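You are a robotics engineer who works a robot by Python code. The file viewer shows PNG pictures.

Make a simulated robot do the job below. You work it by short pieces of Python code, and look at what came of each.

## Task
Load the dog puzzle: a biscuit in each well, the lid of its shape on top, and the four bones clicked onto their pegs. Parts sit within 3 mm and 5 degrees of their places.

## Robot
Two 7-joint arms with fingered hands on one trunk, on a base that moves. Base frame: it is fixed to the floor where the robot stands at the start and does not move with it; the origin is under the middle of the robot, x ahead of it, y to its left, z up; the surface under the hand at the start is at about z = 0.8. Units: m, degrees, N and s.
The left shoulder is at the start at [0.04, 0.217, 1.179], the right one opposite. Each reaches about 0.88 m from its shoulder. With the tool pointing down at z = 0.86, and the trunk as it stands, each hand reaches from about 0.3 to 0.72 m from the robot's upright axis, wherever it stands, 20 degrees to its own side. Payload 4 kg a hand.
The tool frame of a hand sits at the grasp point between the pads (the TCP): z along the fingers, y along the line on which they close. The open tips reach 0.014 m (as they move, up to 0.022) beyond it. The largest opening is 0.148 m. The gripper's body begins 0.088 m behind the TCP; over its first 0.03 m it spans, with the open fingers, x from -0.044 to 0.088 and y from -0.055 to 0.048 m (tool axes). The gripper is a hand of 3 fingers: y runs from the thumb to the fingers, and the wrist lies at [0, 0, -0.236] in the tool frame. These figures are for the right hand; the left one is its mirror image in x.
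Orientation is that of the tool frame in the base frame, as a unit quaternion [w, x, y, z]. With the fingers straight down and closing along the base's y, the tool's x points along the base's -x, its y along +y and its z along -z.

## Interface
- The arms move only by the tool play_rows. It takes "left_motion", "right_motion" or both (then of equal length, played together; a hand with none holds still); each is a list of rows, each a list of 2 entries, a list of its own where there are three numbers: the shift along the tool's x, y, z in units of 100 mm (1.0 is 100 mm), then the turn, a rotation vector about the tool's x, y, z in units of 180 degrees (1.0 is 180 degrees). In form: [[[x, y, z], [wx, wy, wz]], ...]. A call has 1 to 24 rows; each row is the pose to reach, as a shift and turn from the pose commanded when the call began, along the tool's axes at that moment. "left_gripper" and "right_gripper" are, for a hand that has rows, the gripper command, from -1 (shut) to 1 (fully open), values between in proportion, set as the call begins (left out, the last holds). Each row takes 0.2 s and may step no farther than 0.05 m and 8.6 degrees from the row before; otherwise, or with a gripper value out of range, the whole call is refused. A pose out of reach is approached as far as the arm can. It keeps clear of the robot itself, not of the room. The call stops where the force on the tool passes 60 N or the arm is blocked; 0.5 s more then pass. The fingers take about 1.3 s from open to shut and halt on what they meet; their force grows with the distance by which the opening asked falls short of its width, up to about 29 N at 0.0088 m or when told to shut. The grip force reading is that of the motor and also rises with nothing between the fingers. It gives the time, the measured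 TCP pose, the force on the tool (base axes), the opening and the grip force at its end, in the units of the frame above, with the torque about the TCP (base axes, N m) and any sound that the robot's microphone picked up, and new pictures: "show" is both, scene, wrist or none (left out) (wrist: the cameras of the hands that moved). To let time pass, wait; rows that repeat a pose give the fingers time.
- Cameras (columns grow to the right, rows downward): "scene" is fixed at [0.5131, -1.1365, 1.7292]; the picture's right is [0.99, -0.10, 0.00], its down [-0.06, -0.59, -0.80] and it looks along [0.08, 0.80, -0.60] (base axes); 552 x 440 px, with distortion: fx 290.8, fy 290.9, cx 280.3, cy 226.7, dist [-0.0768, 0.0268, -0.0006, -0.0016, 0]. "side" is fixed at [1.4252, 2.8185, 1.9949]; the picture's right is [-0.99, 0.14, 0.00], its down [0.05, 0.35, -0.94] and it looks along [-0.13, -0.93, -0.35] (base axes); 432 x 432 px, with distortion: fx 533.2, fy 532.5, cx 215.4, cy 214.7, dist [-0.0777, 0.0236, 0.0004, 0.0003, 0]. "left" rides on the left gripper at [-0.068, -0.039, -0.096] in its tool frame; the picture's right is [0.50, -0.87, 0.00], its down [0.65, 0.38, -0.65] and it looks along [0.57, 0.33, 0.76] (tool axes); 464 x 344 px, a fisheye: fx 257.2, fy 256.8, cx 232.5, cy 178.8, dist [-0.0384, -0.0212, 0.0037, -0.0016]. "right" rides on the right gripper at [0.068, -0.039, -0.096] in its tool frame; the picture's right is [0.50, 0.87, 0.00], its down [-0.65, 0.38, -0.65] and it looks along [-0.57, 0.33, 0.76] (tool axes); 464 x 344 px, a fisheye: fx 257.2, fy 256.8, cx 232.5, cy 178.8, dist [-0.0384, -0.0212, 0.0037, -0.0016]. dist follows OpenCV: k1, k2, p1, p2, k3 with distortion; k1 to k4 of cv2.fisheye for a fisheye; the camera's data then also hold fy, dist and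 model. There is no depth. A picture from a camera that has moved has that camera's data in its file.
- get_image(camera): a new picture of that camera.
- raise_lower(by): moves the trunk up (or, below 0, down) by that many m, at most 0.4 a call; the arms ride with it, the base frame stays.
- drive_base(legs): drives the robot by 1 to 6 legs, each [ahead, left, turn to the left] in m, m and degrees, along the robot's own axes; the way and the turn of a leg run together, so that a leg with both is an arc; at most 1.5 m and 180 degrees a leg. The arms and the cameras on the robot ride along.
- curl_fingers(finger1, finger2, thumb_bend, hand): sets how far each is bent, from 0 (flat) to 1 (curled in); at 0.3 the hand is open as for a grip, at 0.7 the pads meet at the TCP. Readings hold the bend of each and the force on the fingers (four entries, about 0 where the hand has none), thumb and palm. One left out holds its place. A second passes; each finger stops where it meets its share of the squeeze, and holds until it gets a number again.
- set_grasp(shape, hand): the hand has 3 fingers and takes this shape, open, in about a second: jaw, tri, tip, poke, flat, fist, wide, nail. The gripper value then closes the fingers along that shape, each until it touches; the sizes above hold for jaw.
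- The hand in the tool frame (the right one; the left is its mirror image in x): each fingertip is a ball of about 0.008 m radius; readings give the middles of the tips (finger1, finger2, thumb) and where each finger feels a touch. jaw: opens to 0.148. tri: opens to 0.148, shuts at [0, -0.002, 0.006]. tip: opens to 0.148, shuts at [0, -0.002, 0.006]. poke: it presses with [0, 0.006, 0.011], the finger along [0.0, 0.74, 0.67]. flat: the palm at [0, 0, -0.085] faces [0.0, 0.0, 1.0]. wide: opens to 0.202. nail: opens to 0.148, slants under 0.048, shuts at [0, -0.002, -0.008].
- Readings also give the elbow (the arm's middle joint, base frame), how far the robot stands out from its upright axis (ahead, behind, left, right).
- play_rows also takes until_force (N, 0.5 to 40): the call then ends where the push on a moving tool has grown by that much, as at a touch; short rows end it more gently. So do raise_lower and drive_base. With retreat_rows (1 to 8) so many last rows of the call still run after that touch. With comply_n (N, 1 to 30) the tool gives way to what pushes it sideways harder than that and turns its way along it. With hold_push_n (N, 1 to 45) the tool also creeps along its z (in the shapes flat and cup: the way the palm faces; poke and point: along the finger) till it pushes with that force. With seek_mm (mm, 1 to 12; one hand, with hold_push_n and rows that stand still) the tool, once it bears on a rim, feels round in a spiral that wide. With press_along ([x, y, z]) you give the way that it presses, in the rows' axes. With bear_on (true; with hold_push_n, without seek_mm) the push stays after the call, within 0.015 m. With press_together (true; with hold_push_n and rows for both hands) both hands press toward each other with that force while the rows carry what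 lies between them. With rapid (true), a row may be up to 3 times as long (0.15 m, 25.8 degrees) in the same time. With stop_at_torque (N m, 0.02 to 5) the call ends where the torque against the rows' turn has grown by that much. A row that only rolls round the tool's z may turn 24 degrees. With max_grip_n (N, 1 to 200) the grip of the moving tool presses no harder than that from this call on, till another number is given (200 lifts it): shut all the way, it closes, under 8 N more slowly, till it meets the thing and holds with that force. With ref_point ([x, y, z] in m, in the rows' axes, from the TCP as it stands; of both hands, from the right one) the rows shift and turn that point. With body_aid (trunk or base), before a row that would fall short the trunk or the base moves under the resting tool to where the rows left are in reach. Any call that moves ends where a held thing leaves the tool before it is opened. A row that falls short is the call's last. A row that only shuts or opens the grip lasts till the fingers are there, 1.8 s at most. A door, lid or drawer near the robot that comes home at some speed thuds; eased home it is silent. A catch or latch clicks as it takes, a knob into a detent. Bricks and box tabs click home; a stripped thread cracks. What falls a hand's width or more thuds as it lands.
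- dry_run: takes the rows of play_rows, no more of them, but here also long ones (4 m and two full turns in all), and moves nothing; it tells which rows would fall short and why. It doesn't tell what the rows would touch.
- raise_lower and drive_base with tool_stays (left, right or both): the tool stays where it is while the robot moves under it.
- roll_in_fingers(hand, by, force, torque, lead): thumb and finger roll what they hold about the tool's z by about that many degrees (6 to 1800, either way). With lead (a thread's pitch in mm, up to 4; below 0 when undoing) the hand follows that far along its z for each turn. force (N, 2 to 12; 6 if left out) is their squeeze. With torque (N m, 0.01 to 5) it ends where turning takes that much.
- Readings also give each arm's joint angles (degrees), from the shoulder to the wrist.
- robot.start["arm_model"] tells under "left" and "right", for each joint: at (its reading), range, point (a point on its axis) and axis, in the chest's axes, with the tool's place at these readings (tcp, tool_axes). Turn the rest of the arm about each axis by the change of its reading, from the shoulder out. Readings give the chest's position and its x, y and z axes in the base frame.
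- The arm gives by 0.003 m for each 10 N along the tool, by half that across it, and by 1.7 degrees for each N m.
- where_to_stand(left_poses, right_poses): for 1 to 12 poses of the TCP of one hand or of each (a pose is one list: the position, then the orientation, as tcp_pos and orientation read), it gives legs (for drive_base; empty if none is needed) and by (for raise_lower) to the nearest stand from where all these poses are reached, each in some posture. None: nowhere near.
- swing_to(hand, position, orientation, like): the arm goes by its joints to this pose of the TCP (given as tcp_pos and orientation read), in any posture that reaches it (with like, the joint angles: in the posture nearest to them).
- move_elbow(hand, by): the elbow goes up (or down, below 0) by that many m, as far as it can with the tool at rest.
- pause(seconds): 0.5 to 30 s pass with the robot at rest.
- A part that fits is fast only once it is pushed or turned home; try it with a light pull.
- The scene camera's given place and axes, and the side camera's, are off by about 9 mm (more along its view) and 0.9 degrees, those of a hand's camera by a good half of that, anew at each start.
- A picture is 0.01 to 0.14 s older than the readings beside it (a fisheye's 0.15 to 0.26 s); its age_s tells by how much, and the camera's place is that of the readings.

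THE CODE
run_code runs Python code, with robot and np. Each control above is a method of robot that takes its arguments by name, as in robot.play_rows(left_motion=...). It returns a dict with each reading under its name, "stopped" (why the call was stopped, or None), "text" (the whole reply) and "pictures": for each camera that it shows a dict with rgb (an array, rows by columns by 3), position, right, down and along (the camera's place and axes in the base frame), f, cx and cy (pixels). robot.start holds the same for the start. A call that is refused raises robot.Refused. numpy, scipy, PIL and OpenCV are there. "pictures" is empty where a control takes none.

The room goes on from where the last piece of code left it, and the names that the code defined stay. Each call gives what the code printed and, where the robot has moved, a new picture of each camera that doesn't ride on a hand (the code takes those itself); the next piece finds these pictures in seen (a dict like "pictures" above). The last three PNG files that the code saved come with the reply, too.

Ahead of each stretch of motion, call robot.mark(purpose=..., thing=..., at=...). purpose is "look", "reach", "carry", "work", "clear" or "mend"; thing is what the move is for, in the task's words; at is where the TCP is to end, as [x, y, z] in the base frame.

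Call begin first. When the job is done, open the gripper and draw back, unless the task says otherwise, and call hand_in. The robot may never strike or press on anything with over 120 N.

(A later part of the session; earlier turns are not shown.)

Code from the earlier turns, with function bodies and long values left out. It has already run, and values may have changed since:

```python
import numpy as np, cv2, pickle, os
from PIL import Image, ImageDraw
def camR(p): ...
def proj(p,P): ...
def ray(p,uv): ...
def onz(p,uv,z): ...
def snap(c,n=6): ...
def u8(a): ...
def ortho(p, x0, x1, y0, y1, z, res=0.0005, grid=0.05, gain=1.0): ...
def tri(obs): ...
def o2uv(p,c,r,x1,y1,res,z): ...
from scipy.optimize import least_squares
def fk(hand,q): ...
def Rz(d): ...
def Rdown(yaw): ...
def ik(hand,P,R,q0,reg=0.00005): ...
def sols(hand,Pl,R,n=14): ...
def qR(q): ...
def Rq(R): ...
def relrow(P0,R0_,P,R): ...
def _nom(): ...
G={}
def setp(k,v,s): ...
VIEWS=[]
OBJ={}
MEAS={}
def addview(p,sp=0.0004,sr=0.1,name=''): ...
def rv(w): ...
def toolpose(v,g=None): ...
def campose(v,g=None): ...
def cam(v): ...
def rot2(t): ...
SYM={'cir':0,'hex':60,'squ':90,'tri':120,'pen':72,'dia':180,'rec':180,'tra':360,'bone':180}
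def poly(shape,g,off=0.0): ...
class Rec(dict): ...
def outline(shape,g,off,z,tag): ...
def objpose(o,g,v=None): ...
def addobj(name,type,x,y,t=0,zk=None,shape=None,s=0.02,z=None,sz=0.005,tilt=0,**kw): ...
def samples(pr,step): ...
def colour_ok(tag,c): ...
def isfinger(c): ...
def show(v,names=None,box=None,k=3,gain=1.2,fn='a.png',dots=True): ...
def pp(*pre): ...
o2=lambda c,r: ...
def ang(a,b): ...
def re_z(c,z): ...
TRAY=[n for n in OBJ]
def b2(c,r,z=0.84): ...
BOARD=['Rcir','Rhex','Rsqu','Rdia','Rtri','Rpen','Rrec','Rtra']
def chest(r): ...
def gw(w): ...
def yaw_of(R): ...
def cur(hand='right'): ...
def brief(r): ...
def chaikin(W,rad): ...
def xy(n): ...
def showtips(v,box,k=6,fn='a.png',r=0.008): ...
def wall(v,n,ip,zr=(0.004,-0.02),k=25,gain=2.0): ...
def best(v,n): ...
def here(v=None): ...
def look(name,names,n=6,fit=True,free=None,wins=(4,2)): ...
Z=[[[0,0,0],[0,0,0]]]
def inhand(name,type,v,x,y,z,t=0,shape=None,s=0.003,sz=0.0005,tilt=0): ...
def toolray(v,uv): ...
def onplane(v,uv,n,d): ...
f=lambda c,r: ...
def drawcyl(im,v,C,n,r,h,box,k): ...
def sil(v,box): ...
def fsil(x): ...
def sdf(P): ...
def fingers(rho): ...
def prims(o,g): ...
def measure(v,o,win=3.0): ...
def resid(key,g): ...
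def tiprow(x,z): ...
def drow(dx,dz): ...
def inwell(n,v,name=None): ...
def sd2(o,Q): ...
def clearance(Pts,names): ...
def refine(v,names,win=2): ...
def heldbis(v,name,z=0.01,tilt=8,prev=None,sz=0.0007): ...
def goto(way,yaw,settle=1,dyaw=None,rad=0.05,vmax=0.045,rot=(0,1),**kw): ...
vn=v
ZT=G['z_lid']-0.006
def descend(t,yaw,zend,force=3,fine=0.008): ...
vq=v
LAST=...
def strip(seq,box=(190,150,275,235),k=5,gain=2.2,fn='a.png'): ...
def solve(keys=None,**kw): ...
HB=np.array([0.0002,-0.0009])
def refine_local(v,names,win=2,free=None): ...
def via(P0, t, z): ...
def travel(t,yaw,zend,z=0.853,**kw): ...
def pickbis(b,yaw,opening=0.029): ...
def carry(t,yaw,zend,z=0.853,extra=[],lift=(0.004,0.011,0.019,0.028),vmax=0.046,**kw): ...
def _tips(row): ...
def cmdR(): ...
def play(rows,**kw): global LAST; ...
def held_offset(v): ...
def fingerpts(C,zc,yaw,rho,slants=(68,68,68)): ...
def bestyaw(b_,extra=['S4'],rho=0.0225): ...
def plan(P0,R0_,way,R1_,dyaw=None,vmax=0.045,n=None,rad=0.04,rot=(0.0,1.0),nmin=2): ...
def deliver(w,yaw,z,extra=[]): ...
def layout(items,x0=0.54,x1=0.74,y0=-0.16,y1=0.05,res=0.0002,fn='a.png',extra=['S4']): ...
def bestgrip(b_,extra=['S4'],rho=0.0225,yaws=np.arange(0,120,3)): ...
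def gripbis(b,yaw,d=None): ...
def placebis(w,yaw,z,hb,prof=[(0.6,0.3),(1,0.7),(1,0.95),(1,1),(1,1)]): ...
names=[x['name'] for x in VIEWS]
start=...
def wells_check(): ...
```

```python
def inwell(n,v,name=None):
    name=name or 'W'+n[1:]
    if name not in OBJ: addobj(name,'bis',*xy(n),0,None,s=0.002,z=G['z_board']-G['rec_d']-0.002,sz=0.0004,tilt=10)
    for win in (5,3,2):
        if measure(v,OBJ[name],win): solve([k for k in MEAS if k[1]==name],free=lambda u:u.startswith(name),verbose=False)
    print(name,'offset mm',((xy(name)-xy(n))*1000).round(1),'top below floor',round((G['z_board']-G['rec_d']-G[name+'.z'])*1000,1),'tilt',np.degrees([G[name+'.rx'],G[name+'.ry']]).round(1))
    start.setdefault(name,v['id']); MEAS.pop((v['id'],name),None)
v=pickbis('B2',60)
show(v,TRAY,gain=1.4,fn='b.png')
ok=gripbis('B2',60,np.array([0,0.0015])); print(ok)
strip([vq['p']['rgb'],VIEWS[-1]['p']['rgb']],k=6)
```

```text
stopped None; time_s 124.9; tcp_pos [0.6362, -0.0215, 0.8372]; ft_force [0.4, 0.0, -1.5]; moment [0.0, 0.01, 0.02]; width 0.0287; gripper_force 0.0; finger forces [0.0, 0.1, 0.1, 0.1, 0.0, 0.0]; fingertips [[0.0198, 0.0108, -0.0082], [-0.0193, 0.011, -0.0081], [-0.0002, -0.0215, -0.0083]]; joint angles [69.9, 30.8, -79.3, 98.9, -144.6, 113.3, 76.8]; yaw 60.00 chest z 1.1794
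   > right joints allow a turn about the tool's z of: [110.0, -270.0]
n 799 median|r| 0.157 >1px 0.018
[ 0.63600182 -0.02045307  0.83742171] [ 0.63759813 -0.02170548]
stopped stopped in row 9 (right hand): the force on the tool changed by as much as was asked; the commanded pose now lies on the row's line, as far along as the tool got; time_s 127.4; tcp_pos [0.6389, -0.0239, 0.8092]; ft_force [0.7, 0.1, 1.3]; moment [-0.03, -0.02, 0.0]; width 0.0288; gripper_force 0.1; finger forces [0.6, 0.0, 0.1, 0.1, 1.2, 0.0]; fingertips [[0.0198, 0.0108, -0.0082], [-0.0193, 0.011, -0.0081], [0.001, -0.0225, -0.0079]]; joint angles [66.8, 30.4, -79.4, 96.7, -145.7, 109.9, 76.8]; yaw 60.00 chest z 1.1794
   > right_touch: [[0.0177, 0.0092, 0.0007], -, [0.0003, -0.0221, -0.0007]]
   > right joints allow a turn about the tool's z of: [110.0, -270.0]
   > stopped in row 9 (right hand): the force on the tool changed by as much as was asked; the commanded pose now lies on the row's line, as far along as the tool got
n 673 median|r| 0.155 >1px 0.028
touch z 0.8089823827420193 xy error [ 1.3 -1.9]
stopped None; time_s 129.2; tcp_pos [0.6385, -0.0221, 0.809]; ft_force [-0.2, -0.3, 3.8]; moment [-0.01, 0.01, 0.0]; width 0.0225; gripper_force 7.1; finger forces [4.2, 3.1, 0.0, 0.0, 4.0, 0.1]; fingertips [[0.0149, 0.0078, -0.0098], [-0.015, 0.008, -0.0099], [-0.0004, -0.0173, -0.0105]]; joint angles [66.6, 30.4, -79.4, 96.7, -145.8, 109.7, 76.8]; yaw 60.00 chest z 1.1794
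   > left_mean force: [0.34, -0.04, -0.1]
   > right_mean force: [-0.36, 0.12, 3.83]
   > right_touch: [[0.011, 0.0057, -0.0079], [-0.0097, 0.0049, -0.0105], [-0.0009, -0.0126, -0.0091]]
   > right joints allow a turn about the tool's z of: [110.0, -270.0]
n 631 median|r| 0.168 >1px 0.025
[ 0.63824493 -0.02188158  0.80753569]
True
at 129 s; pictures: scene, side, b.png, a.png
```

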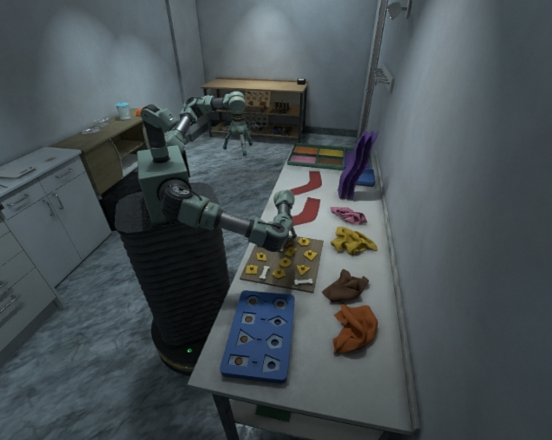

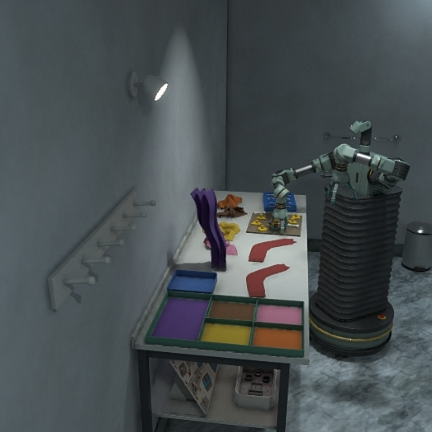

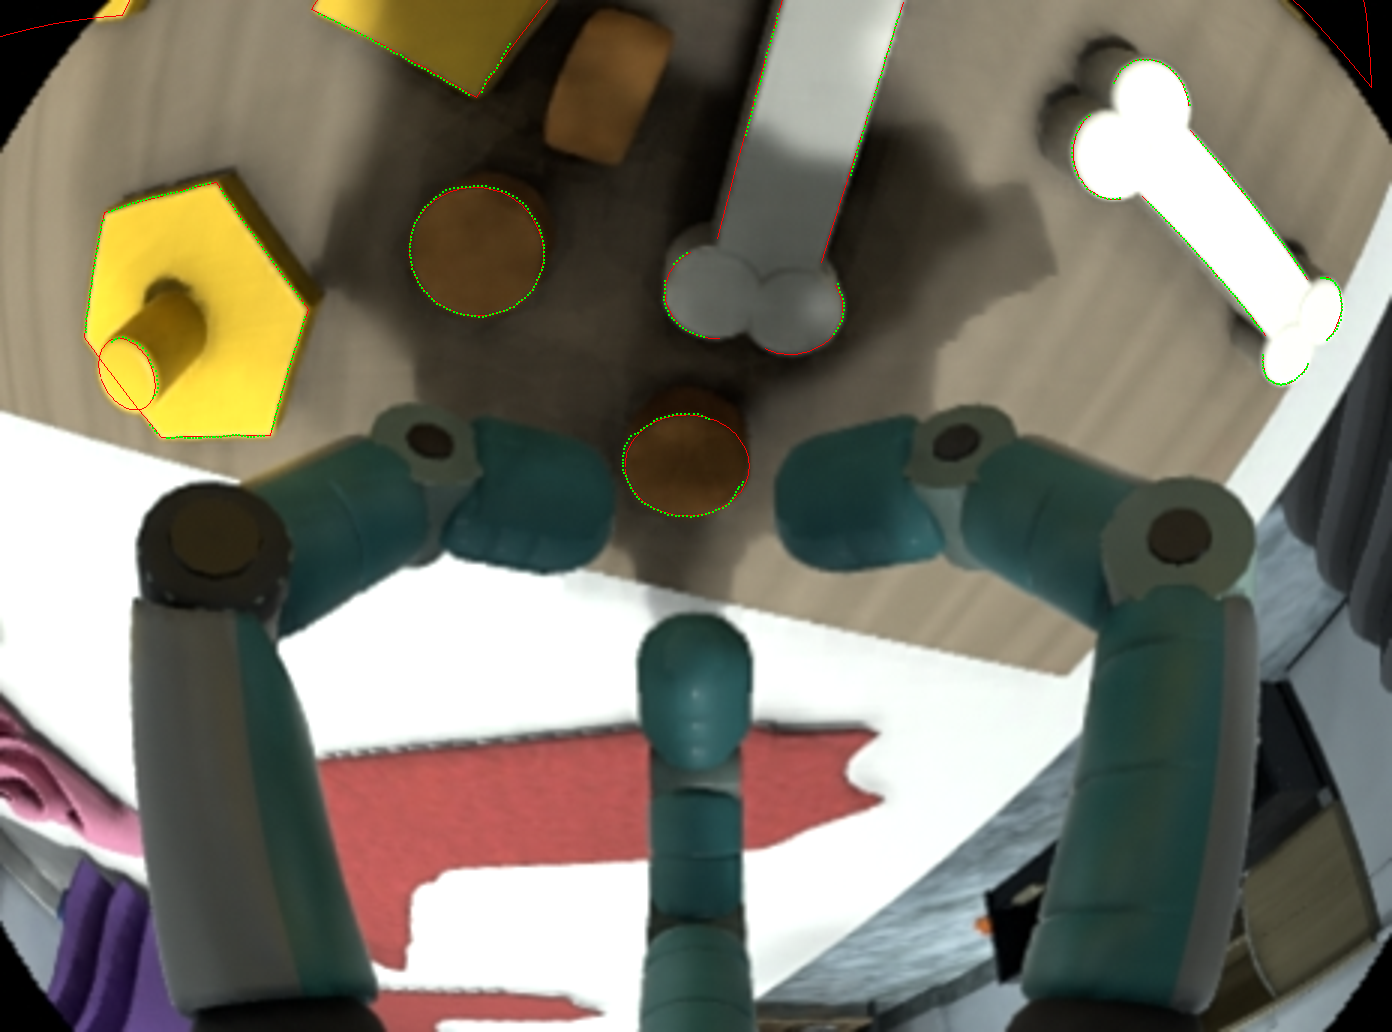

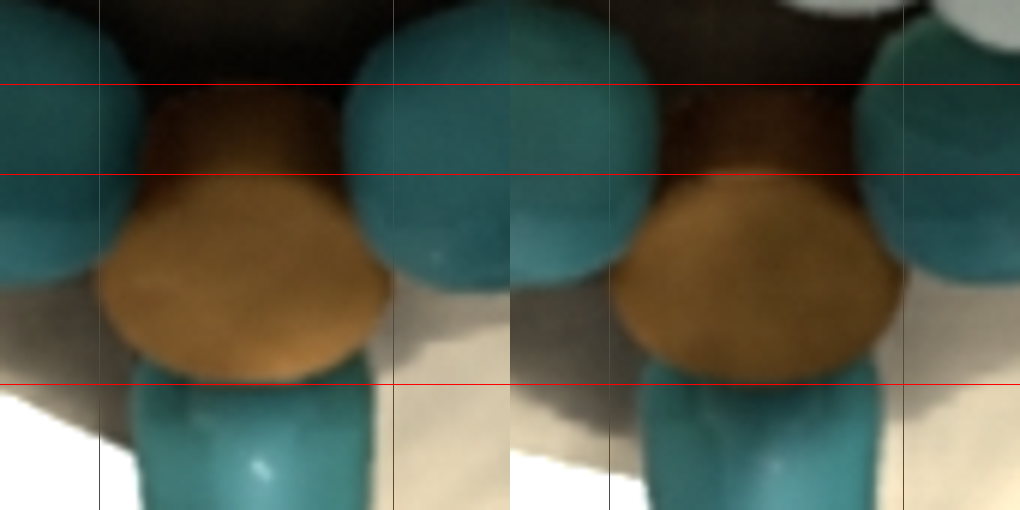

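```python
def cmdP():
    return _tips([[0,0,0],[0,0,0]])-cmdR()@np.array(LAST['right_fingertips']).mean(0)
CL=[]
def logc(tag):
    c=cmdP(); a=here()[0]; CL.append((tag,c,a)); print(tag,'actual - commanded mm',((a-c)*1000).round(1),'reading - commanded',((np.array(LAST['right_tcp_pos'])-c)*1000).round(1))
def deliver(w,yaw,z,extra=[]):
    t=xy(w); robot.mark(purpose='carry',thing='biscuit',at=[float(t[0]),float(t[1]),z])
    r=carry(t-rot2(np.radians(yaw))@HB,yaw,0.838,extra=extra,vmax=0.048)
    if r['stopped']: return False
    v=look(w+' hover',BOARD,wins=(6,4,2)); refine_local(v,BOARD); hb,nm=held_offset(v); print(here()[0],xy(w)); logc(w+' hover')
    if np.linalg.norm(hb-HB)>0.002: print('odd grip'); show(v,[nm,w],(160,130,310,260),8,gain=2.2); return False
    ok=placebis(w,yaw,z,hb+rot2(-np.radians(yaw))@np.array([0,0.0008])); logc(w+' low'); return ok
print(deliver('Rtra',70,0.8275))
```

```text
stopped None; time_s 135.1; tcp_pos [0.5377, -0.6651, 0.8359]; ft_force [-0.2, -0.7, -0.1]; moment [-0.01, -0.03, 0.0]; width 0.0199; gripper_force 1.1; finger forces [0.7, 0.9, 0.0, 0.0, 0.9, 0.0]; fingertips [[0.0162, 0.009, -0.0084], [-0.0161, 0.0086, -0.0081], [0.0003, -0.018, -0.008]]; joint angles [55.0, 102.7, -89.3, 79.6, -94.2, 69.2, -8.4]; yaw 70.21 chest z 1.1821
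   > right_touch: [[0.0087, 0.0062, -0.0082], [-0.0092, 0.0057, -0.0083], [-0.0012, -0.0109, -0.0084]]
   > right joints allow a turn about the tool's z of: [180.0, -160.0]
n 975 median|r| 0.128 >1px 0.007
HB8.x=0.20(0.34)  HB8.y=0.15(0.20)  HB8.t=-0.00(0.06)  HB8.z=11.04(0.38)  HB8.rx=-1.73(0.73)  HB8.ry=0.67(0.70)  
[ 0.53653951 -0.66560657  0.83625728] [ 0.53636858 -0.66502168]
Rtra hover actual - commanded mm [ 0.7 -0.8 -0.6] reading - commanded [ 1.8 -0.3 -0.9]
stopped None; time_s 136.2; tcp_pos [0.5366, -0.665, 0.8278]; ft_force [0.3, -0.6, -0.5]; moment [0.02, -0.02, 0.05]; width 0.0207; gripper_force 1.2; finger forces [0.8, 0.9, 0.1, 0.0, 0.9, 0.1]; fingertips [[0.0162, 0.009, -0.0084], [-0.0156, 0.0097, -0.0089], [0.0003, -0.018, -0.008]]; joint angles [55.1, 102.2, -91.1, 78.9, -92.1, 66.9, -8.7]; yaw 70.05 chest z 1.1821
   > right_touch: [[0.0096, 0.0055, -0.0079], [-0.01, 0.0047, -0.0078], [-0.0009, -0.0107, -0.0082]]
   > right joints allow a turn about the tool's z of: [180.0, -160.0]
n 964 median|r| 0.121 >1px 0.009
HB9.x=0.27(0.33)  HB9.y=-0.22(0.19)  HB9.t=0.00(0.06)  HB9.z=11.16(0.36)  HB9.rx=-2.06(0.68)  HB9.ry=0.87(0.62)  
error mm [0.  0.7] z 0.8281
stopped None; time_s 137.2; tcp_pos [0.5366, -0.6651, 0.8279]; ft_force [0.7, -0.3, -0.4]; moment [0.03, 0.0, 0.03]; width 0.0274; gripper_force 0.1; finger forces [0.0, 0.0, 0.0, 0.0, 0.0, 0.1]; fingertips [[0.0203, 0.0108, -0.0081], [-0.0194, 0.0104, -0.0073], [-0.0003, -0.0231, -0.0079]]; joint angles [55.1, 102.2, -91.0, 78.9, -92.1, 66.9, -8.7]; yaw 70.05 chest z 1.1821
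   > left_mean force: [-0.08, -0.13, 0.08]
   > right_mean force: [0.08, 0.0, -0.12]
   > right joints allow a turn about the tool's z of: [180.0, -160.0]
n 1148 median|r| 0.121 >1px 0.009
Wtra offset mm [1.8 0.9] top below floor 2.2 tilt [-1.1 -3.1]
Rtra low actual - commanded mm [ 0.8  1.  -0.4] reading - commanded [ 1.1  0.8 -0.3]
True
at 137 s; pictures: scene, side, a.png
```

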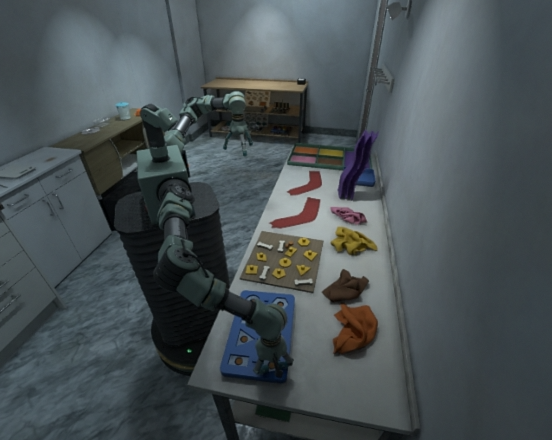

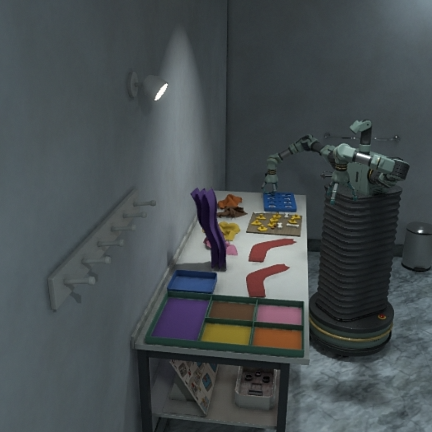

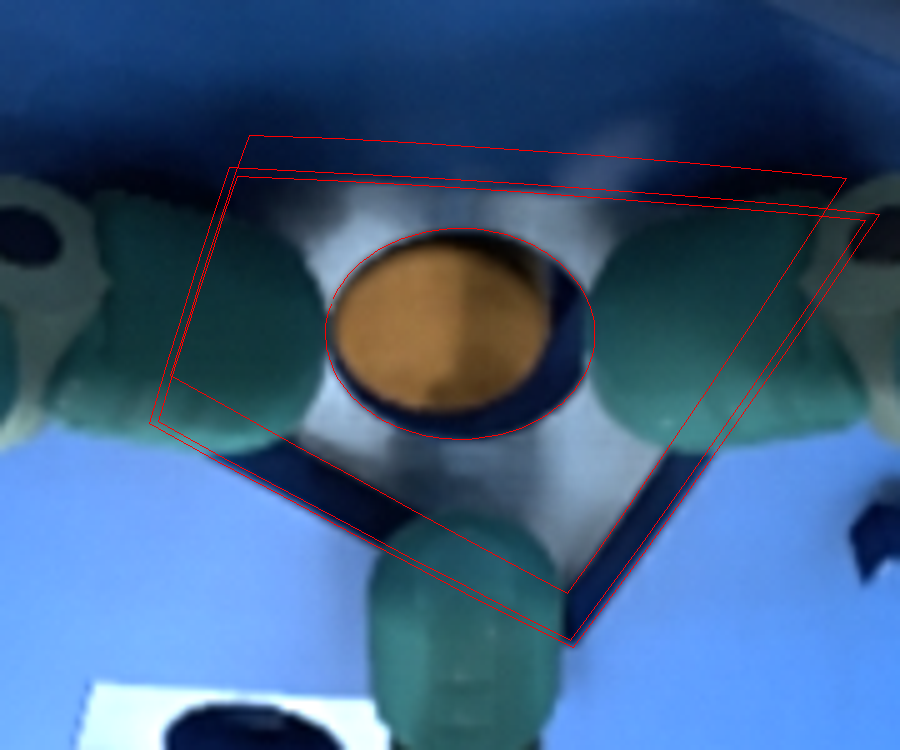

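```python
names=[x['name'] for x in VIEWS]
vA=VIEWS[names.index('B2 hover')]; vB=VIEWS[names.index('B6 hover')]; vC=VIEWS[names.index('B2 touch')]
def sil(v,box,thr=1.75):
    im=v['p']['rgb']; k=6; c=cv2.resize(im[box[1]:box[3],box[0]:box[2]],None,fx=k,fy=k,interpolation=cv2.INTER_CUBIC)
    m=((c[...,0]>thr*c[...,2]+2)&(c[...,1]<0.8*c[...,0])).astype(np.uint8); cs,_=cv2.findContours(m,cv2.RETR_EXTERNAL,cv2.CHAIN_APPROX_NONE); c=max(cs,key=len)[:,0][::6]
    return (c+0.5)/k-0.5+np.array(box[:2])
SS=[(vA,sil(vA,(175,0,232,58)))]
def fs(x):
    n=np.array([np.cos(x[2]),np.sin(x[2]),0]); a=np.array([0,0,1.]); b_=np.cross(n,a); an=np.linspace(0,2*np.pi,90); C=np.r_[x[:2],ZT+0.011]
    X=np.concatenate([C+hh*n+r_*(np.cos(an)[:,None]*a+np.sin(an)[:,None]*b_) for hh,r_ in((-0.005,0.0098),(-0.0038,0.011),(0.0038,0.011),(0.005,0.0098))]); out=[]
    for v_,s_ in SS:
        U=proj(cam(v_),X); D=np.stack([np.cos(an),np.sin(an)],1); out.append((U@D.T).max(0)-(s_@D.T).max(0))
    return np.concatenate(out)
s=least_squares(fs,[0.648,-0.09,-0.3],x_scale=[.001,.001,.1],loss='soft_l1',f_scale=0.3); print(s.x[:2],np.degrees(s.x[2]),np.abs(s.fun).mean())
S4c=s.x[:2].copy(); S4a=np.degrees(s.x[2]); G['S4.x'],G['S4.y']=S4c
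n=np.array([np.cos(s.x[2]),np.sin(s.x[2]),0]); ims=[]
for v_ in (vA,vC,vn):
    c=proj(cam(v_),np.r_[S4c,ZT+0.011]).astype(int); box=(c[0]-45,c[1]-45,c[0]+45,c[1]+45)
    im=show(v_,[],box,6,gain=2,fn=None); drawcyl(im,v_,np.r_[S4c,ZT+0.011]-0.005*n,n,0.011,0.01,box,6); ims.append(np.array(im))
Image.fromarray(np.hstack(ims)).save('a.png')
yS=S4a+90
for h in (0.013,0.014,0.015,0.016):
    for off in (0,-0.002):
        print(h,off,[round(1000*clearance(fingerpts(S4c+n[:2]*off,ZT+h,yS,rho),TRAY),1) for rho in (0.021,0.014)])
print(xy('N2'),np.degrees(G['N2.t']),xy('Lrec'))
```

```text
[ 0.64934463 -0.08915858] -42.925825731586215 5.568523830064956
0.013 0 [np.float64(-7.9), np.float64(-5.6)]
0.013 -0.002 [np.float64(-8.9), np.float64(-6.4)]
0.014 0 [np.float64(-7.3), np.float64(-4.7)]
0.014 -0.002 [np.float64(-7.9), np.float64(-5.5)]
0.015 0 [np.float64(-6.5), np.float64(-3.9)]
0.015 -0.002 [np.float64(-6.9), np.float64(-4.6)]
0.016 0 [np.float64(-5.6), np.float64(-3.0)]
0.016 -0.002 [np.float64(-5.9), np.float64(-3.6)]
[ 0.62031993 -0.08352137] -103.02252961364056 [ 0.66208865 -0.12199906]
at 137 s; pictures: a.png
```

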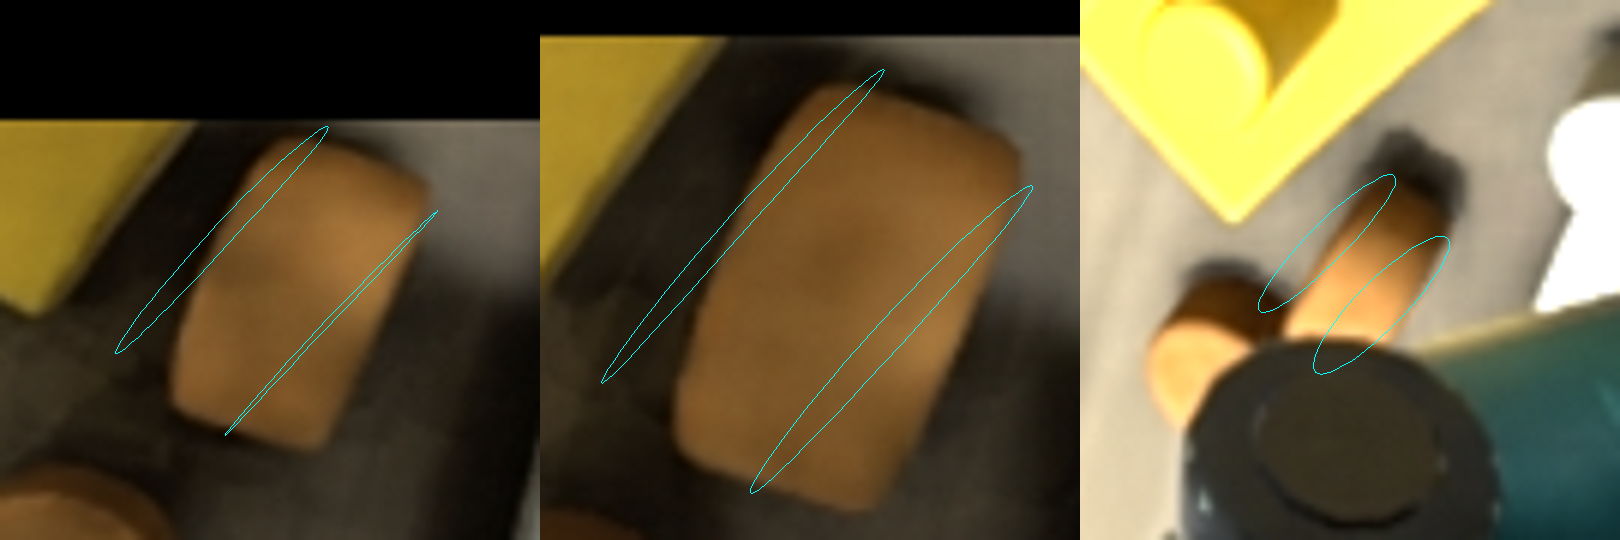

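```python
import inspect
print(TRAY,BOARD)
for n in TRAY+BOARD+['S4']:
    print(n,xy(n).round(4),round(np.degrees(G.get(n+'.t',0)),1),OBJ[n])
print({k:round(v,4) for k,v in G.items() if '.' not in k})
print(SYM)
print(len(VIEWS),[ (v['id'],v['name']) for v in VIEWS] if 'name' in VIEWS[0] else VIEWS[0].keys())
```

```text
7_0': np.float64(0.0007), 'v17_3': np.float64(-0.0007), 'v17_1': np.float64(0.0002), 'v17_4': np.float64(0.0005), 'v17_2': np.float64(-0.0007), 'v17_5': np.float64(0.0011), 'v18_0': np.float64(-0.0004), 'v18_3': np.float64(0.0036), 'v18_1': np.float64(0.0003), 'v18_4': np.float64(0.015), 'v18_2': np.float64(-0.0003), 'v18_5': np.float64(0.0007), 'v19_0': np.float64(-0.0006), 'v19_3': np.float64(-0.0), 'v19_1': np.float64(0.001), 'v19_4': np.float64(0.0005), 'v19_2': np.float64(0.0005), 'v19_5': np.float64(0.0009), 'v20_0': np.float64(-0.0007), 'v20_3': np.float64(-0.0009), 'v20_1': np.float64(-0.0017), 'v20_4': np.float64(-0.0008), 'v20_2': np.float64(-0.0004), 'v20_5': np.float64(0.001), 'v21_0': np.float64(-0.0014), 'v21_3': np.float64(-0.002), 'v21_1': np.float64(-0.0008), 'v21_4': np.float64(-0.0022), 'v21_2': np.float64(-0.0003), 'v21_5': np.float64(0.0002), 'v22_0': np.float64(0.0001), 'v22_3': np.float64(-0.001), 'v22_1': np.float64(-0.0002), 'v22_4': np.float64(-0.0016), 'v22_2': np.float64(-0.0005), 'v22_5': np.float64(-0.0004), 'v23_0': np.float64(-0.0001), 'v23_3': np.float64(0.0006), 'v23_1': np.float64(-0.0003), 'v23_4': np.float64(-0.0003), 'v23_2': np.float64(0.0003), 'v23_5': np.float64(-0.0003), 'v24_0': np.float64(-0.0002), 'v24_3': np.float64(-0.001), 'v24_1': np.float64(-0.0003), 'v24_4': np.float64(-0.0002), 'v24_2': np.float64(-0.0006), 'v24_5': np.float64(-0.0003), 'v25_0': np.float64(0.0004), 'v25_3': np.float64(0.0014), 'v25_1':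 np.float64(0.0003), 'v25_4': np.float64(-0.0014), 'v25_2': np.float64(0.0002), 'v25_5': np.float64(-0.0), 'v26_0': np.float64(-0.0005), 'v26_3': np.float64(0.0008), 'v26_1': np.float64(-0.0), 'v26_4': np.float64(-0.0016), 'v26_2': np.float64(-0.0004), 'v26_5': np.float64(-0.0003), 'v27_0': np.float64(0.0007), 'v27_3': np.float64(0.0003), 'v27_1': np.float64(-0.0006), 'v27_4': np.float64(-0.0009), 'v27_2': np.float64(-0.0002), 'v27_5': np.float64(0.0005), 'v28_0': np.float64(-0.0006), 'v28_3': np.float64(0.0017), 'v28_1': np.float64(0.0007), 'v28_4': np.float64(-0.0019), 'v28_2': np.float64(-0.0001), 'v28_5': np.float64(-0.0008), 'v29_0': np.float64(-0.0007), 'v29_3': np.float64(0.0018), 'v29_1': np.float64(0.0), 'v29_4': np.float64(-0.0029), 'v29_2': np.float64(0.0014), 'v29_5': np.float64(-0.0008), 'v30_0': np.float64(-0.0008), 'v30_3': np.float64(0.0019), 'v30_1': np.float64(-0.0003), 'v30_4': np.float64(-0.0028), 'v30_2': np.float64(0.0005), 'v30_5': np.float64(-0.0006), 'v31_0': np.float64(0.0003), 'v31_3': np.float64(0.0016), 'v31_1': np.float64(0.0018), 'v31_4': np.float64(0.003), 'v31_2': np.float64(0.0011), 'v31_5': np.float64(-0.0015), 'v32_0': np.float64(0.0), 'v32_3': np.float64(-0.0018), 'v32_1': np.float64(-0.0003), 'v32_4': np.float64(0.0045), 'v32_2': np.float64(-0.0005), 'v32_5': np.float64(0.0001), 'v33_0': np.float64(0.0013), 'v33_3': np.float64(-0.002), 'v33_1': np.float64(-0.0009), 'v33_4': np.float64(0.0037), 'v33_2': np.float64(0.0), 'v33_5': np.float64(-0.0009), 'v34_0': np.float64(0.0), 'v34_3': np.float64(-0.0017), 'v34_1': np.float64(0.0006), 'v34_4': np.float64(0.0021), 'v34_2': np.float64(0.0007), 'v34_5': np.float64(0.0005), 'v35_0': np.float64(-0.0002), 'v35_3': np.float64(-0.0028), 'v35_1': np.float64(-0.0013), 'v35_4': np.float64(0.0012),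 'v35_2': np.float64(0.0006), 'v35_5': np.float64(0.0013), 'v36_0': np.float64(-0.0003), 'v36_3': np.float64(-0.0037), 'v36_1': np.float64(-0.0005), 'v36_4': np.float64(0.0008), 'v36_2': np.float64(0.0004), 'v36_5': np.float64(0.0013), 'v37_0': np.float64(-0.0005), 'v37_3': np.float64(0.0014), 'v37_1': np.float64(0.0006), 'v37_4': np.float64(0.0007), 'v37_2': np.float64(0.0001), 'v37_5': np.float64(0.0016), 'v38_0': np.float64(0.0001), 'v38_3': np.float64(-0.0017), 'v38_1': np.float64(-0.0004), 'v38_4': np.float64(-0.0015), 'v38_2': np.float64(0.0002), 'v38_5': np.float64(0.002), 'v39_0': np.float64(0.0012), 'v39_3': np.float64(-0.0007), 'v39_1': np.float64(0.0004), 'v39_4': np.float64(0.0002), 'v39_2': np.float64(-0.0004), 'v39_5': np.float64(0.0028), 'v40_0': np.float64(0.0004), 'v40_3': np.float64(0.0009), 'v40_1': np.float64(-0.0003), 'v40_4': np.float64(0.0009), 'v40_2': np.float64(0.0007), 'v40_5': np.float64(0.0028), 'v41_0': np.float64(0.0013), 'v41_3': np.float64(0.0004), 'v41_1': np.float64(0.0017), 'v41_4': np.float64(-0.0017), 'v41_2': np.float64(-0.0001), 'v41_5': np.float64(0.0025), 'v42_0': np.float64(0.0015), 'v42_3': np.float64(-0.0), 'v42_1': np.float64(0.0018), 'v42_4': np.float64(-0.0017), 'v42_2': np.float64(-0.0002), 'v42_5': np.float64(0.0022), 'v43_0': np.float64(0.0), 'v43_3': np.float64(-0.002), 'v43_1': np.float64(0.0019), 'v43_4': np.float64(-0.001), 'v43_2': np.float64(-0.0005), 'v43_5': np.float64(-0.0001), 'v44_0': np.float64(-0.0004), 'v44_3': np.float64(-0.0021), 'v44_1': np.float64(-0.0007), 'v44_4': np.float64(0.0001), 'v44_2': np.float64(0.0003), 'v44_5': np.float64(0.0002), 'v45_0': np.float64(-0.0001), 'v45_3': np.float64(-0.0001), 'v45_1': np.float64(-0.0016), 'v45_4': np.float64(-0.0003), 'v45_2': np.float64(-0.0), 'v45_5': np.float64(-0.001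), 'v46_0': np.float64(0.0007), 'v46_3': np.float64(0.0005), 'v46_1': np.float64(0.0009), 'v46_4': np.float64(-0.001), 'v46_2': np.float64(-0.0013), 'v46_5': np.float64(0.0036), 'v47_0': np.float64(0.0014), 'v47_3': np.float64(0.0002), 'v47_1': np.float64(0.0009), 'v47_4': np.float64(-0.0023), 'v47_2': np.float64(0.0006), 'v47_5': np.float64(0.0025), 'v48_0': np.float64(0.0003), 'v48_3': np.float64(0.0001), 'v48_1': np.float64(0.003), 'v48_4': np.float64(-0.0014), 'v48_2': np.float64(0.0005), 'v48_5': np.float64(0.0014), 'v49_0': np.float64(0.0004), 'v49_3': np.float64(-0.0002), 'v49_1': np.float64(0.0018), 'v49_4': np.float64(-0.0021), 'v49_2': np.float64(0.0003), 'v49_5': np.float64(0.0007), 'v50_0': np.float64(-0.0007), 'v50_3': np.float64(-0.0002), 'v50_1': np.float64(0.0014), 'v50_4': np.float64(-0.0007), 'v50_2': np.float64(0.0001), 'v50_5': np.float64(-0.0004), 'v51_0': np.float64(-0.0001), 'v51_3': np.float64(-0.0001), 'v51_1': np.float64(0.0008), 'v51_4': np.float64(0.0009), 'v51_2': np.float64(-0.0002), 'v51_5': np.float64(0.0018), 'v52_0': np.float64(0.0004), 'v52_3': np.float64(0.0003), 'v52_1': np.float64(-0.0003), 'v52_4': np.float64(0.001), 'v52_2': np.float64(-0.0003), 'v52_5': np.float64(0.0009), 'v53_0': np.float64(-0.0006), 'v53_3': np.float64(0.0029), 'v53_1': np.float64(0.0007), 'v53_4': np.float64(0.0002), 'v53_2': np.float64(-0.0003), 'v53_5': np.float64(0.0018), 'v54_0': np.float64(0.0001), 'v54_3': np.float64(0.0012), 'v54_1': np.float64(0.0007), 'v54_4': np.float64(0.0002), 'v54_2': np.float64(0.0012), 'v54_5': np.float64(0.0001), 'v55_0': np.float64(0.0004), 'v55_3': np.float64(0.0002), 'v55_1': np.float64(0.0004), 'v55_4': np.float64(0.0003), 'v55_2': np.float64(0.0007), 'v55_5': np.float64(0.0009)}
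{'cir': 0, 'hex': 60, 'squ': 90, 'tri': 120, 'pen': 72, 'dia': 180, 'rec': 180, 'tra': 360, 'bone': 180}
56 [(0, 'start'), (1, 'after drive'), (2, 'B0 hover'), (3, 'B0 low'), (4, 'B0 touch'), (5, 'B0 grip'), (6, 'after slip'), (7, 'over fallen'), (8, 'tilted approach'), (9, 'tilted touch'), (10, 'tilted deep'), (11, 'tilted grip'), (12, 'levelled'), (13, 'over squ'), (14, 'after squ'), (15, 'thumb ready'), (16, 'swept'), (17, 'swept2'), (18, 'after fix'), (19, 'B4 hover'), (20, 'B4 touch'), (21, 'B4 grip'), (22, 'B4 lifted'), (23, 'after slip 2'), (24, 'B7 hover'), (25, 'B7 grip'), (26, 'B7 held'), (27, 'B7 mid'), (28, 'hex hover'), (29, 'Rhex low'), (30, 'hex released'), (31, 'B6 hover'), (32, 'B6 touch'), (33, 'B6 grip'), (34, 'cir hover'), (35, 'Rcir low'), (36, 'Rcir released'), (37, 'B5 hover'), (38, 'B5 touch'), (39, 'B5 grip'), (40, 'Rtri hover'), (41, 'Rtri low'), (42, 'Rtri released'), (43, 'B3 hover'), (44, 'B3 touch'), (45, 'B3 grip'), (46, 'Rrec hover'), (47, 'Rrec low'), (48, 'Rrec low'), (49, 'Rrec released'), (50, 'B2 hover'), (51, 'B2 touch'), (52, 'B2 grip'), (53, 'Rtra hover'), (54, 'Rtra low'), (55, 'Rtra released')]
at 137 s; pictures: none, as the robot has not moved
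```

```python
print(TRAY,BOARD)
for n in TRAY+BOARD+['S4']:
    print(n,xy(n).round(4),round(np.degrees(G.get(n+'.t',0)),1),{k:v for k,v in OBJ[n].items() if k!='name'})
print({k:round(float(v),4) for k,v in G.items() if '.' not in k and not (k[0]=='v' and k[1].isdigit())})
```

```text
['Lcir', 'Lhex', 'Lsqu', 'Ltri', 'Lpen', 'Ldia', 'Lrec', 'Ltra', 'B1', 'N0', 'N1', 'N2', 'N3'] ['Rcir', 'Rhex', 'Rsqu', 'Rdia', 'Rtri', 'Rpen', 'Rrec', 'Rtra']
Lcir [ 0.6285 -0.1917] 0.0 {'type': 'lid', 'shape': 'cir', 'zk': 'z_lid', 'tilt': 0}
Lhex [ 0.734  -0.0564] -3.0 {'type': 'lid', 'shape': 'hex', 'zk': 'z_lid', 'tilt': 0}
Lsqu [ 0.478  -0.2246] -52.8 {'type': 'lid', 'shape': 'squ', 'zk': 'z_lid', 'tilt': 0}
Ltri [ 0.7005 -0.2429] 11.2 {'type': 'lid', 'shape': 'tri', 'zk': 'z_lid', 'tilt': 0}
Lpen [ 0.5947 -0.2563] -101.6 {'type': 'lid', 'shape': 'pen', 'zk': 'z_lid', 'tilt': 0}
Ldia [ 0.5233 -0.1479] -51.3 {'type': 'lid', 'shape': 'dia', 'zk': 'z_lid', 'tilt': 0}
Lrec [ 0.6621 -0.122 ] -128.4 {'type': 'lid', 'shape': 'rec', 'zk': 'z_lid', 'tilt': 0}
Ltra [ 0.7472 -0.1509] 141.3 {'type': 'lid', 'shape': 'tra', 'zk': 'z_lid', 'tilt': 0}
B1 [ 0.6696 -0.0629] 0.0 {'type': 'bis', 'shape': None, 'zk': 'z_bis', 'tilt': 0}
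N0 [ 0.6924 -0.319 ] -179.5 {'type': 'bone', 'shape': None, 'zk': 'z_bone', 'tilt': 0}
N1 [ 0.5334 -0.2515] -108.6 {'type': 'bone', 'shape': None, 'zk': 'z_bone', 'tilt': 0}
N2 [ 0.6203 -0.0835] -103.0 {'type': 'bone', 'shape': None, 'zk': 'z_bone', 'tilt': 0}
N3 [ 0.543  -0.0751] 150.9 {'type': 'bone', 'shape': None, 'zk': 'z_bone', 'tilt': 0}
Rcir [ 0.48   -0.4034] 0.0 {'type': 'rec', 'shape': 'cir', 'zk': 'z_board', 'tilt': 0}
Rhex [ 0.5853 -0.4251] -11.6 {'type': 'rec', 'shape': 'hex', 'zk': 'z_board', 'tilt': 0}
Rsqu [ 0.4635 -0.4835] -56.6 {'type': 'rec', 'shape': 'squ', 'zk': 'z_board', 'tilt': 0}
Rdia [ 0.5688 -0.5051] -11.6 {'type': 'rec', 'shape': 'dia', 'zk': 'z_board', 'tilt': 0}
Rtri [ 0.4472 -0.5634] -11.6 {'type': 'rec', 'shape': 'tri', 'zk': 'z_board', 'tilt': 0}
Rpen [ 0.5525 -0.585 ] 168.7 {'type': 'rec', 'shape': 'pen', 'zk': 'z_board', 'tilt': 0}
Rrec [ 0.4308 -0.6433] -11.4 {'type': 'rec', 'shape': 'rec', 'zk': 'z_board', 'tilt': 0}
Rtra [ 0.5364 -0.665 ] -11.5 {'type': 'rec', 'shape': 'tra', 'zk': 'z_board', 'tilt': 0}
S4 [ 0.6493 -0.0892] 0.0 {'type': 'bis', 'shape': None, 'zk': 'S4.z', 'tilt': 0}
{'m0': 0.0018, 'm3': -0.0017, 'm1': -0.0007, 'm4': 0.0033, 'm2': 0.0026, 'm5': 0.0026, 'eb': 0.0959, 'cir_r': 0.0267, 'hex_r': 0.0306, 'squ_r': 0.0336, 'tri_r': 0.0385, 'pen_r': 0.0306, 'dia_a': 0.0355, 'dia_b': 0.0237, 'rec_a': 0.0307, 'rec_b': 0.0167, 'tra_h': 0.0258, 'tra_a': 0.0309, 'tra_b': 0.0147, 'tra_k': 0.0, 'knob_r': 0.0072, 'knob_h': 0.0199, 'bis_r': 0.0109, 'bone_a': 0.0299, 'bone_b': 0.0059, 'bone_r': 0.0077, 'bone_w': 0.0079, 'rec_d': 0.0073, 'well_r': 0.0135, 'peg_a': 0.008, 'peg_b': 0.002, 'peg_h': 0.008, 'clr_cir': 0.0006, 'clr_hex': 0.0008, 'clr_squ': 0.0007, 'clr_tri': 0.0006, 'clr_pen': 0.0005, 'clr_dia': 0.0006, 'clr_rec': 0.0007, 'clr_tra':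 0.0006, 'z_lid': 0.8175, 'z_bis': 0.8214, 'z_bone': 0.8241, 'z_board': 0.8281, 'cham': 0.0009}
at 137 s; pictures: none, as the robot has not moved
```

```python
def s4show(c,ang,ids=(24,31,37,43,44,50,51,52),k=7,half=28,fn='a.png'):
    n=np.array([np.cos(np.radians(ang)),np.sin(np.radians(ang)),0]); C=np.r_[c,ZT+0.011]; ims=[]
    for i in ids:
        v=VIEWS[i]; u=proj(cam(v),C[None])[0]; x,y=int(u[0]),int(u[1]); box=(x-half,y-half,x+half,y+half)
        im=Image.fromarray(u8(v['p']['rgb']*1.6)).crop(box).resize((2*half*k,2*half*k),Image.BICUBIC)
        drawcyl(im,v,C-0.005*n,n,0.011,0.010,box,k); ImageDraw.Draw(im).text((3,3),str(i)+' cam '+str(cam(v)['position'].round(3)),fill=(255,0,0)); ims.append(np.array(im))
    Image.fromarray(np.vstack([np.hstack(ims[:4]),np.hstack(ims[4:])])).save(fn)
s4show([0.649,-0.0895],-19)
```

```text
at 137 s; pictures: a.png
```

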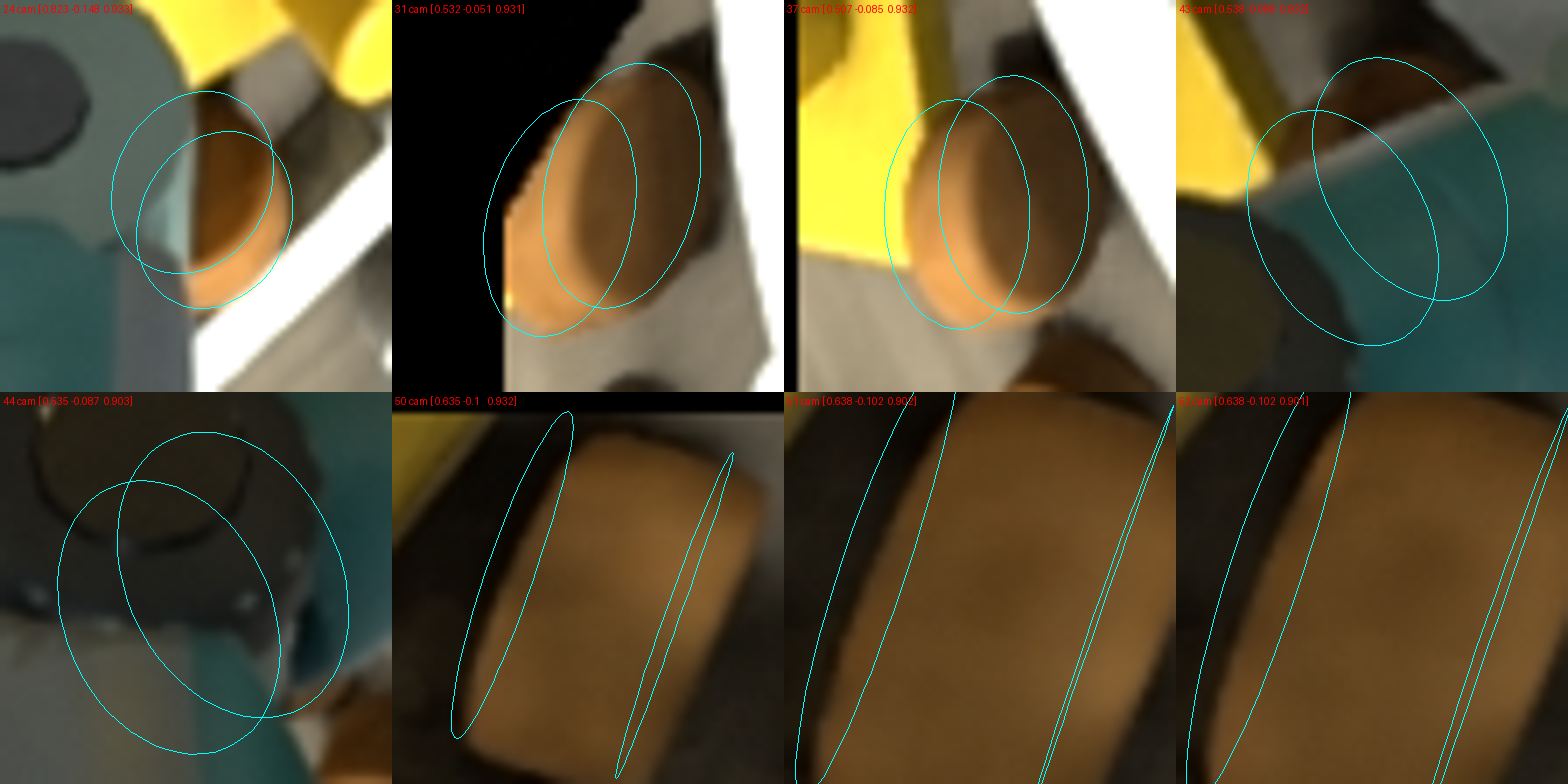

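```python
s4show([0.6468,-0.0887],-22,half=34,k=6)
G['S4.x'],G['S4.y']=0.6468,-0.0887
for yaw in (68,8,128,188):
  for rho in (0.016,0.019,0.0225):
    print(yaw,rho,[round(1000*clearance(fingerpts(xy('S4'),ZT+h,yaw,rho),TRAY),1) for h in (0.011,0.013,0.015,0.017,0.019)])
layout([(fingerpts(xy('S4'),ZT+0.015,68,0.019),(0,255,255))],x0=0.58,x1=0.77,y0=-0.17,y1=0.04,fn='b.png')
```

```text
68 0.016 [np.float64(-6.5), np.float64(-4.9), np.float64(-3.2), np.float64(-1.5), np.float64(0.2)]
68 0.019 [np.float64(-7.6), np.float64(-5.9), np.float64(-4.2), np.float64(-2.6), np.float64(-0.8)]
68 0.0225 [np.float64(-8.8), np.float64(-7.1), np.float64(-5.4), np.float64(-3.8), np.float64(-2.0)]
8 0.016 [np.float64(-9.9), np.float64(-8.3), np.float64(-6.7), np.float64(-6.4), np.float64(-6.4)]
8 0.019 [np.float64(-10.0), np.float64(-8.9), np.float64(-6.9), np.float64(-6.4), np.float64(-6.4)]
8 0.0225 [np.float64(-10.0), np.float64(-8.9), np.float64(-6.9), np.float64(-6.5), np.float64(-6.5)]
128 0.016 [np.float64(-9.9), np.float64(-8.3), np.float64(-6.7), np.float64(-6.4), np.float64(-6.4)]
128 0.019 [np.float64(-10.0), np.float64(-8.9), np.float64(-6.9), np.float64(-6.4), np.float64(-6.4)]
128 0.0225 [np.float64(-10.0), np.float64(-8.9), np.float64(-6.9), np.float64(-6.5), np.float64(-6.5)]
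188 0.016 [np.float64(-6.5), np.float64(-4.9), np.float64(-3.2), np.float64(-1.5), np.float64(0.2)]
188 0.019 [np.float64(-7.6), np.float64(-5.9), np.float64(-4.2), np.float64(-2.6), np.float64(-0.8)]
188 0.0225 [np.float64(-8.8), np.float64(-7.1), np.float64(-5.4), np.float64(-3.8), np.float64(-2.0)]
at 137 s; pictures: a.png, b.png
```

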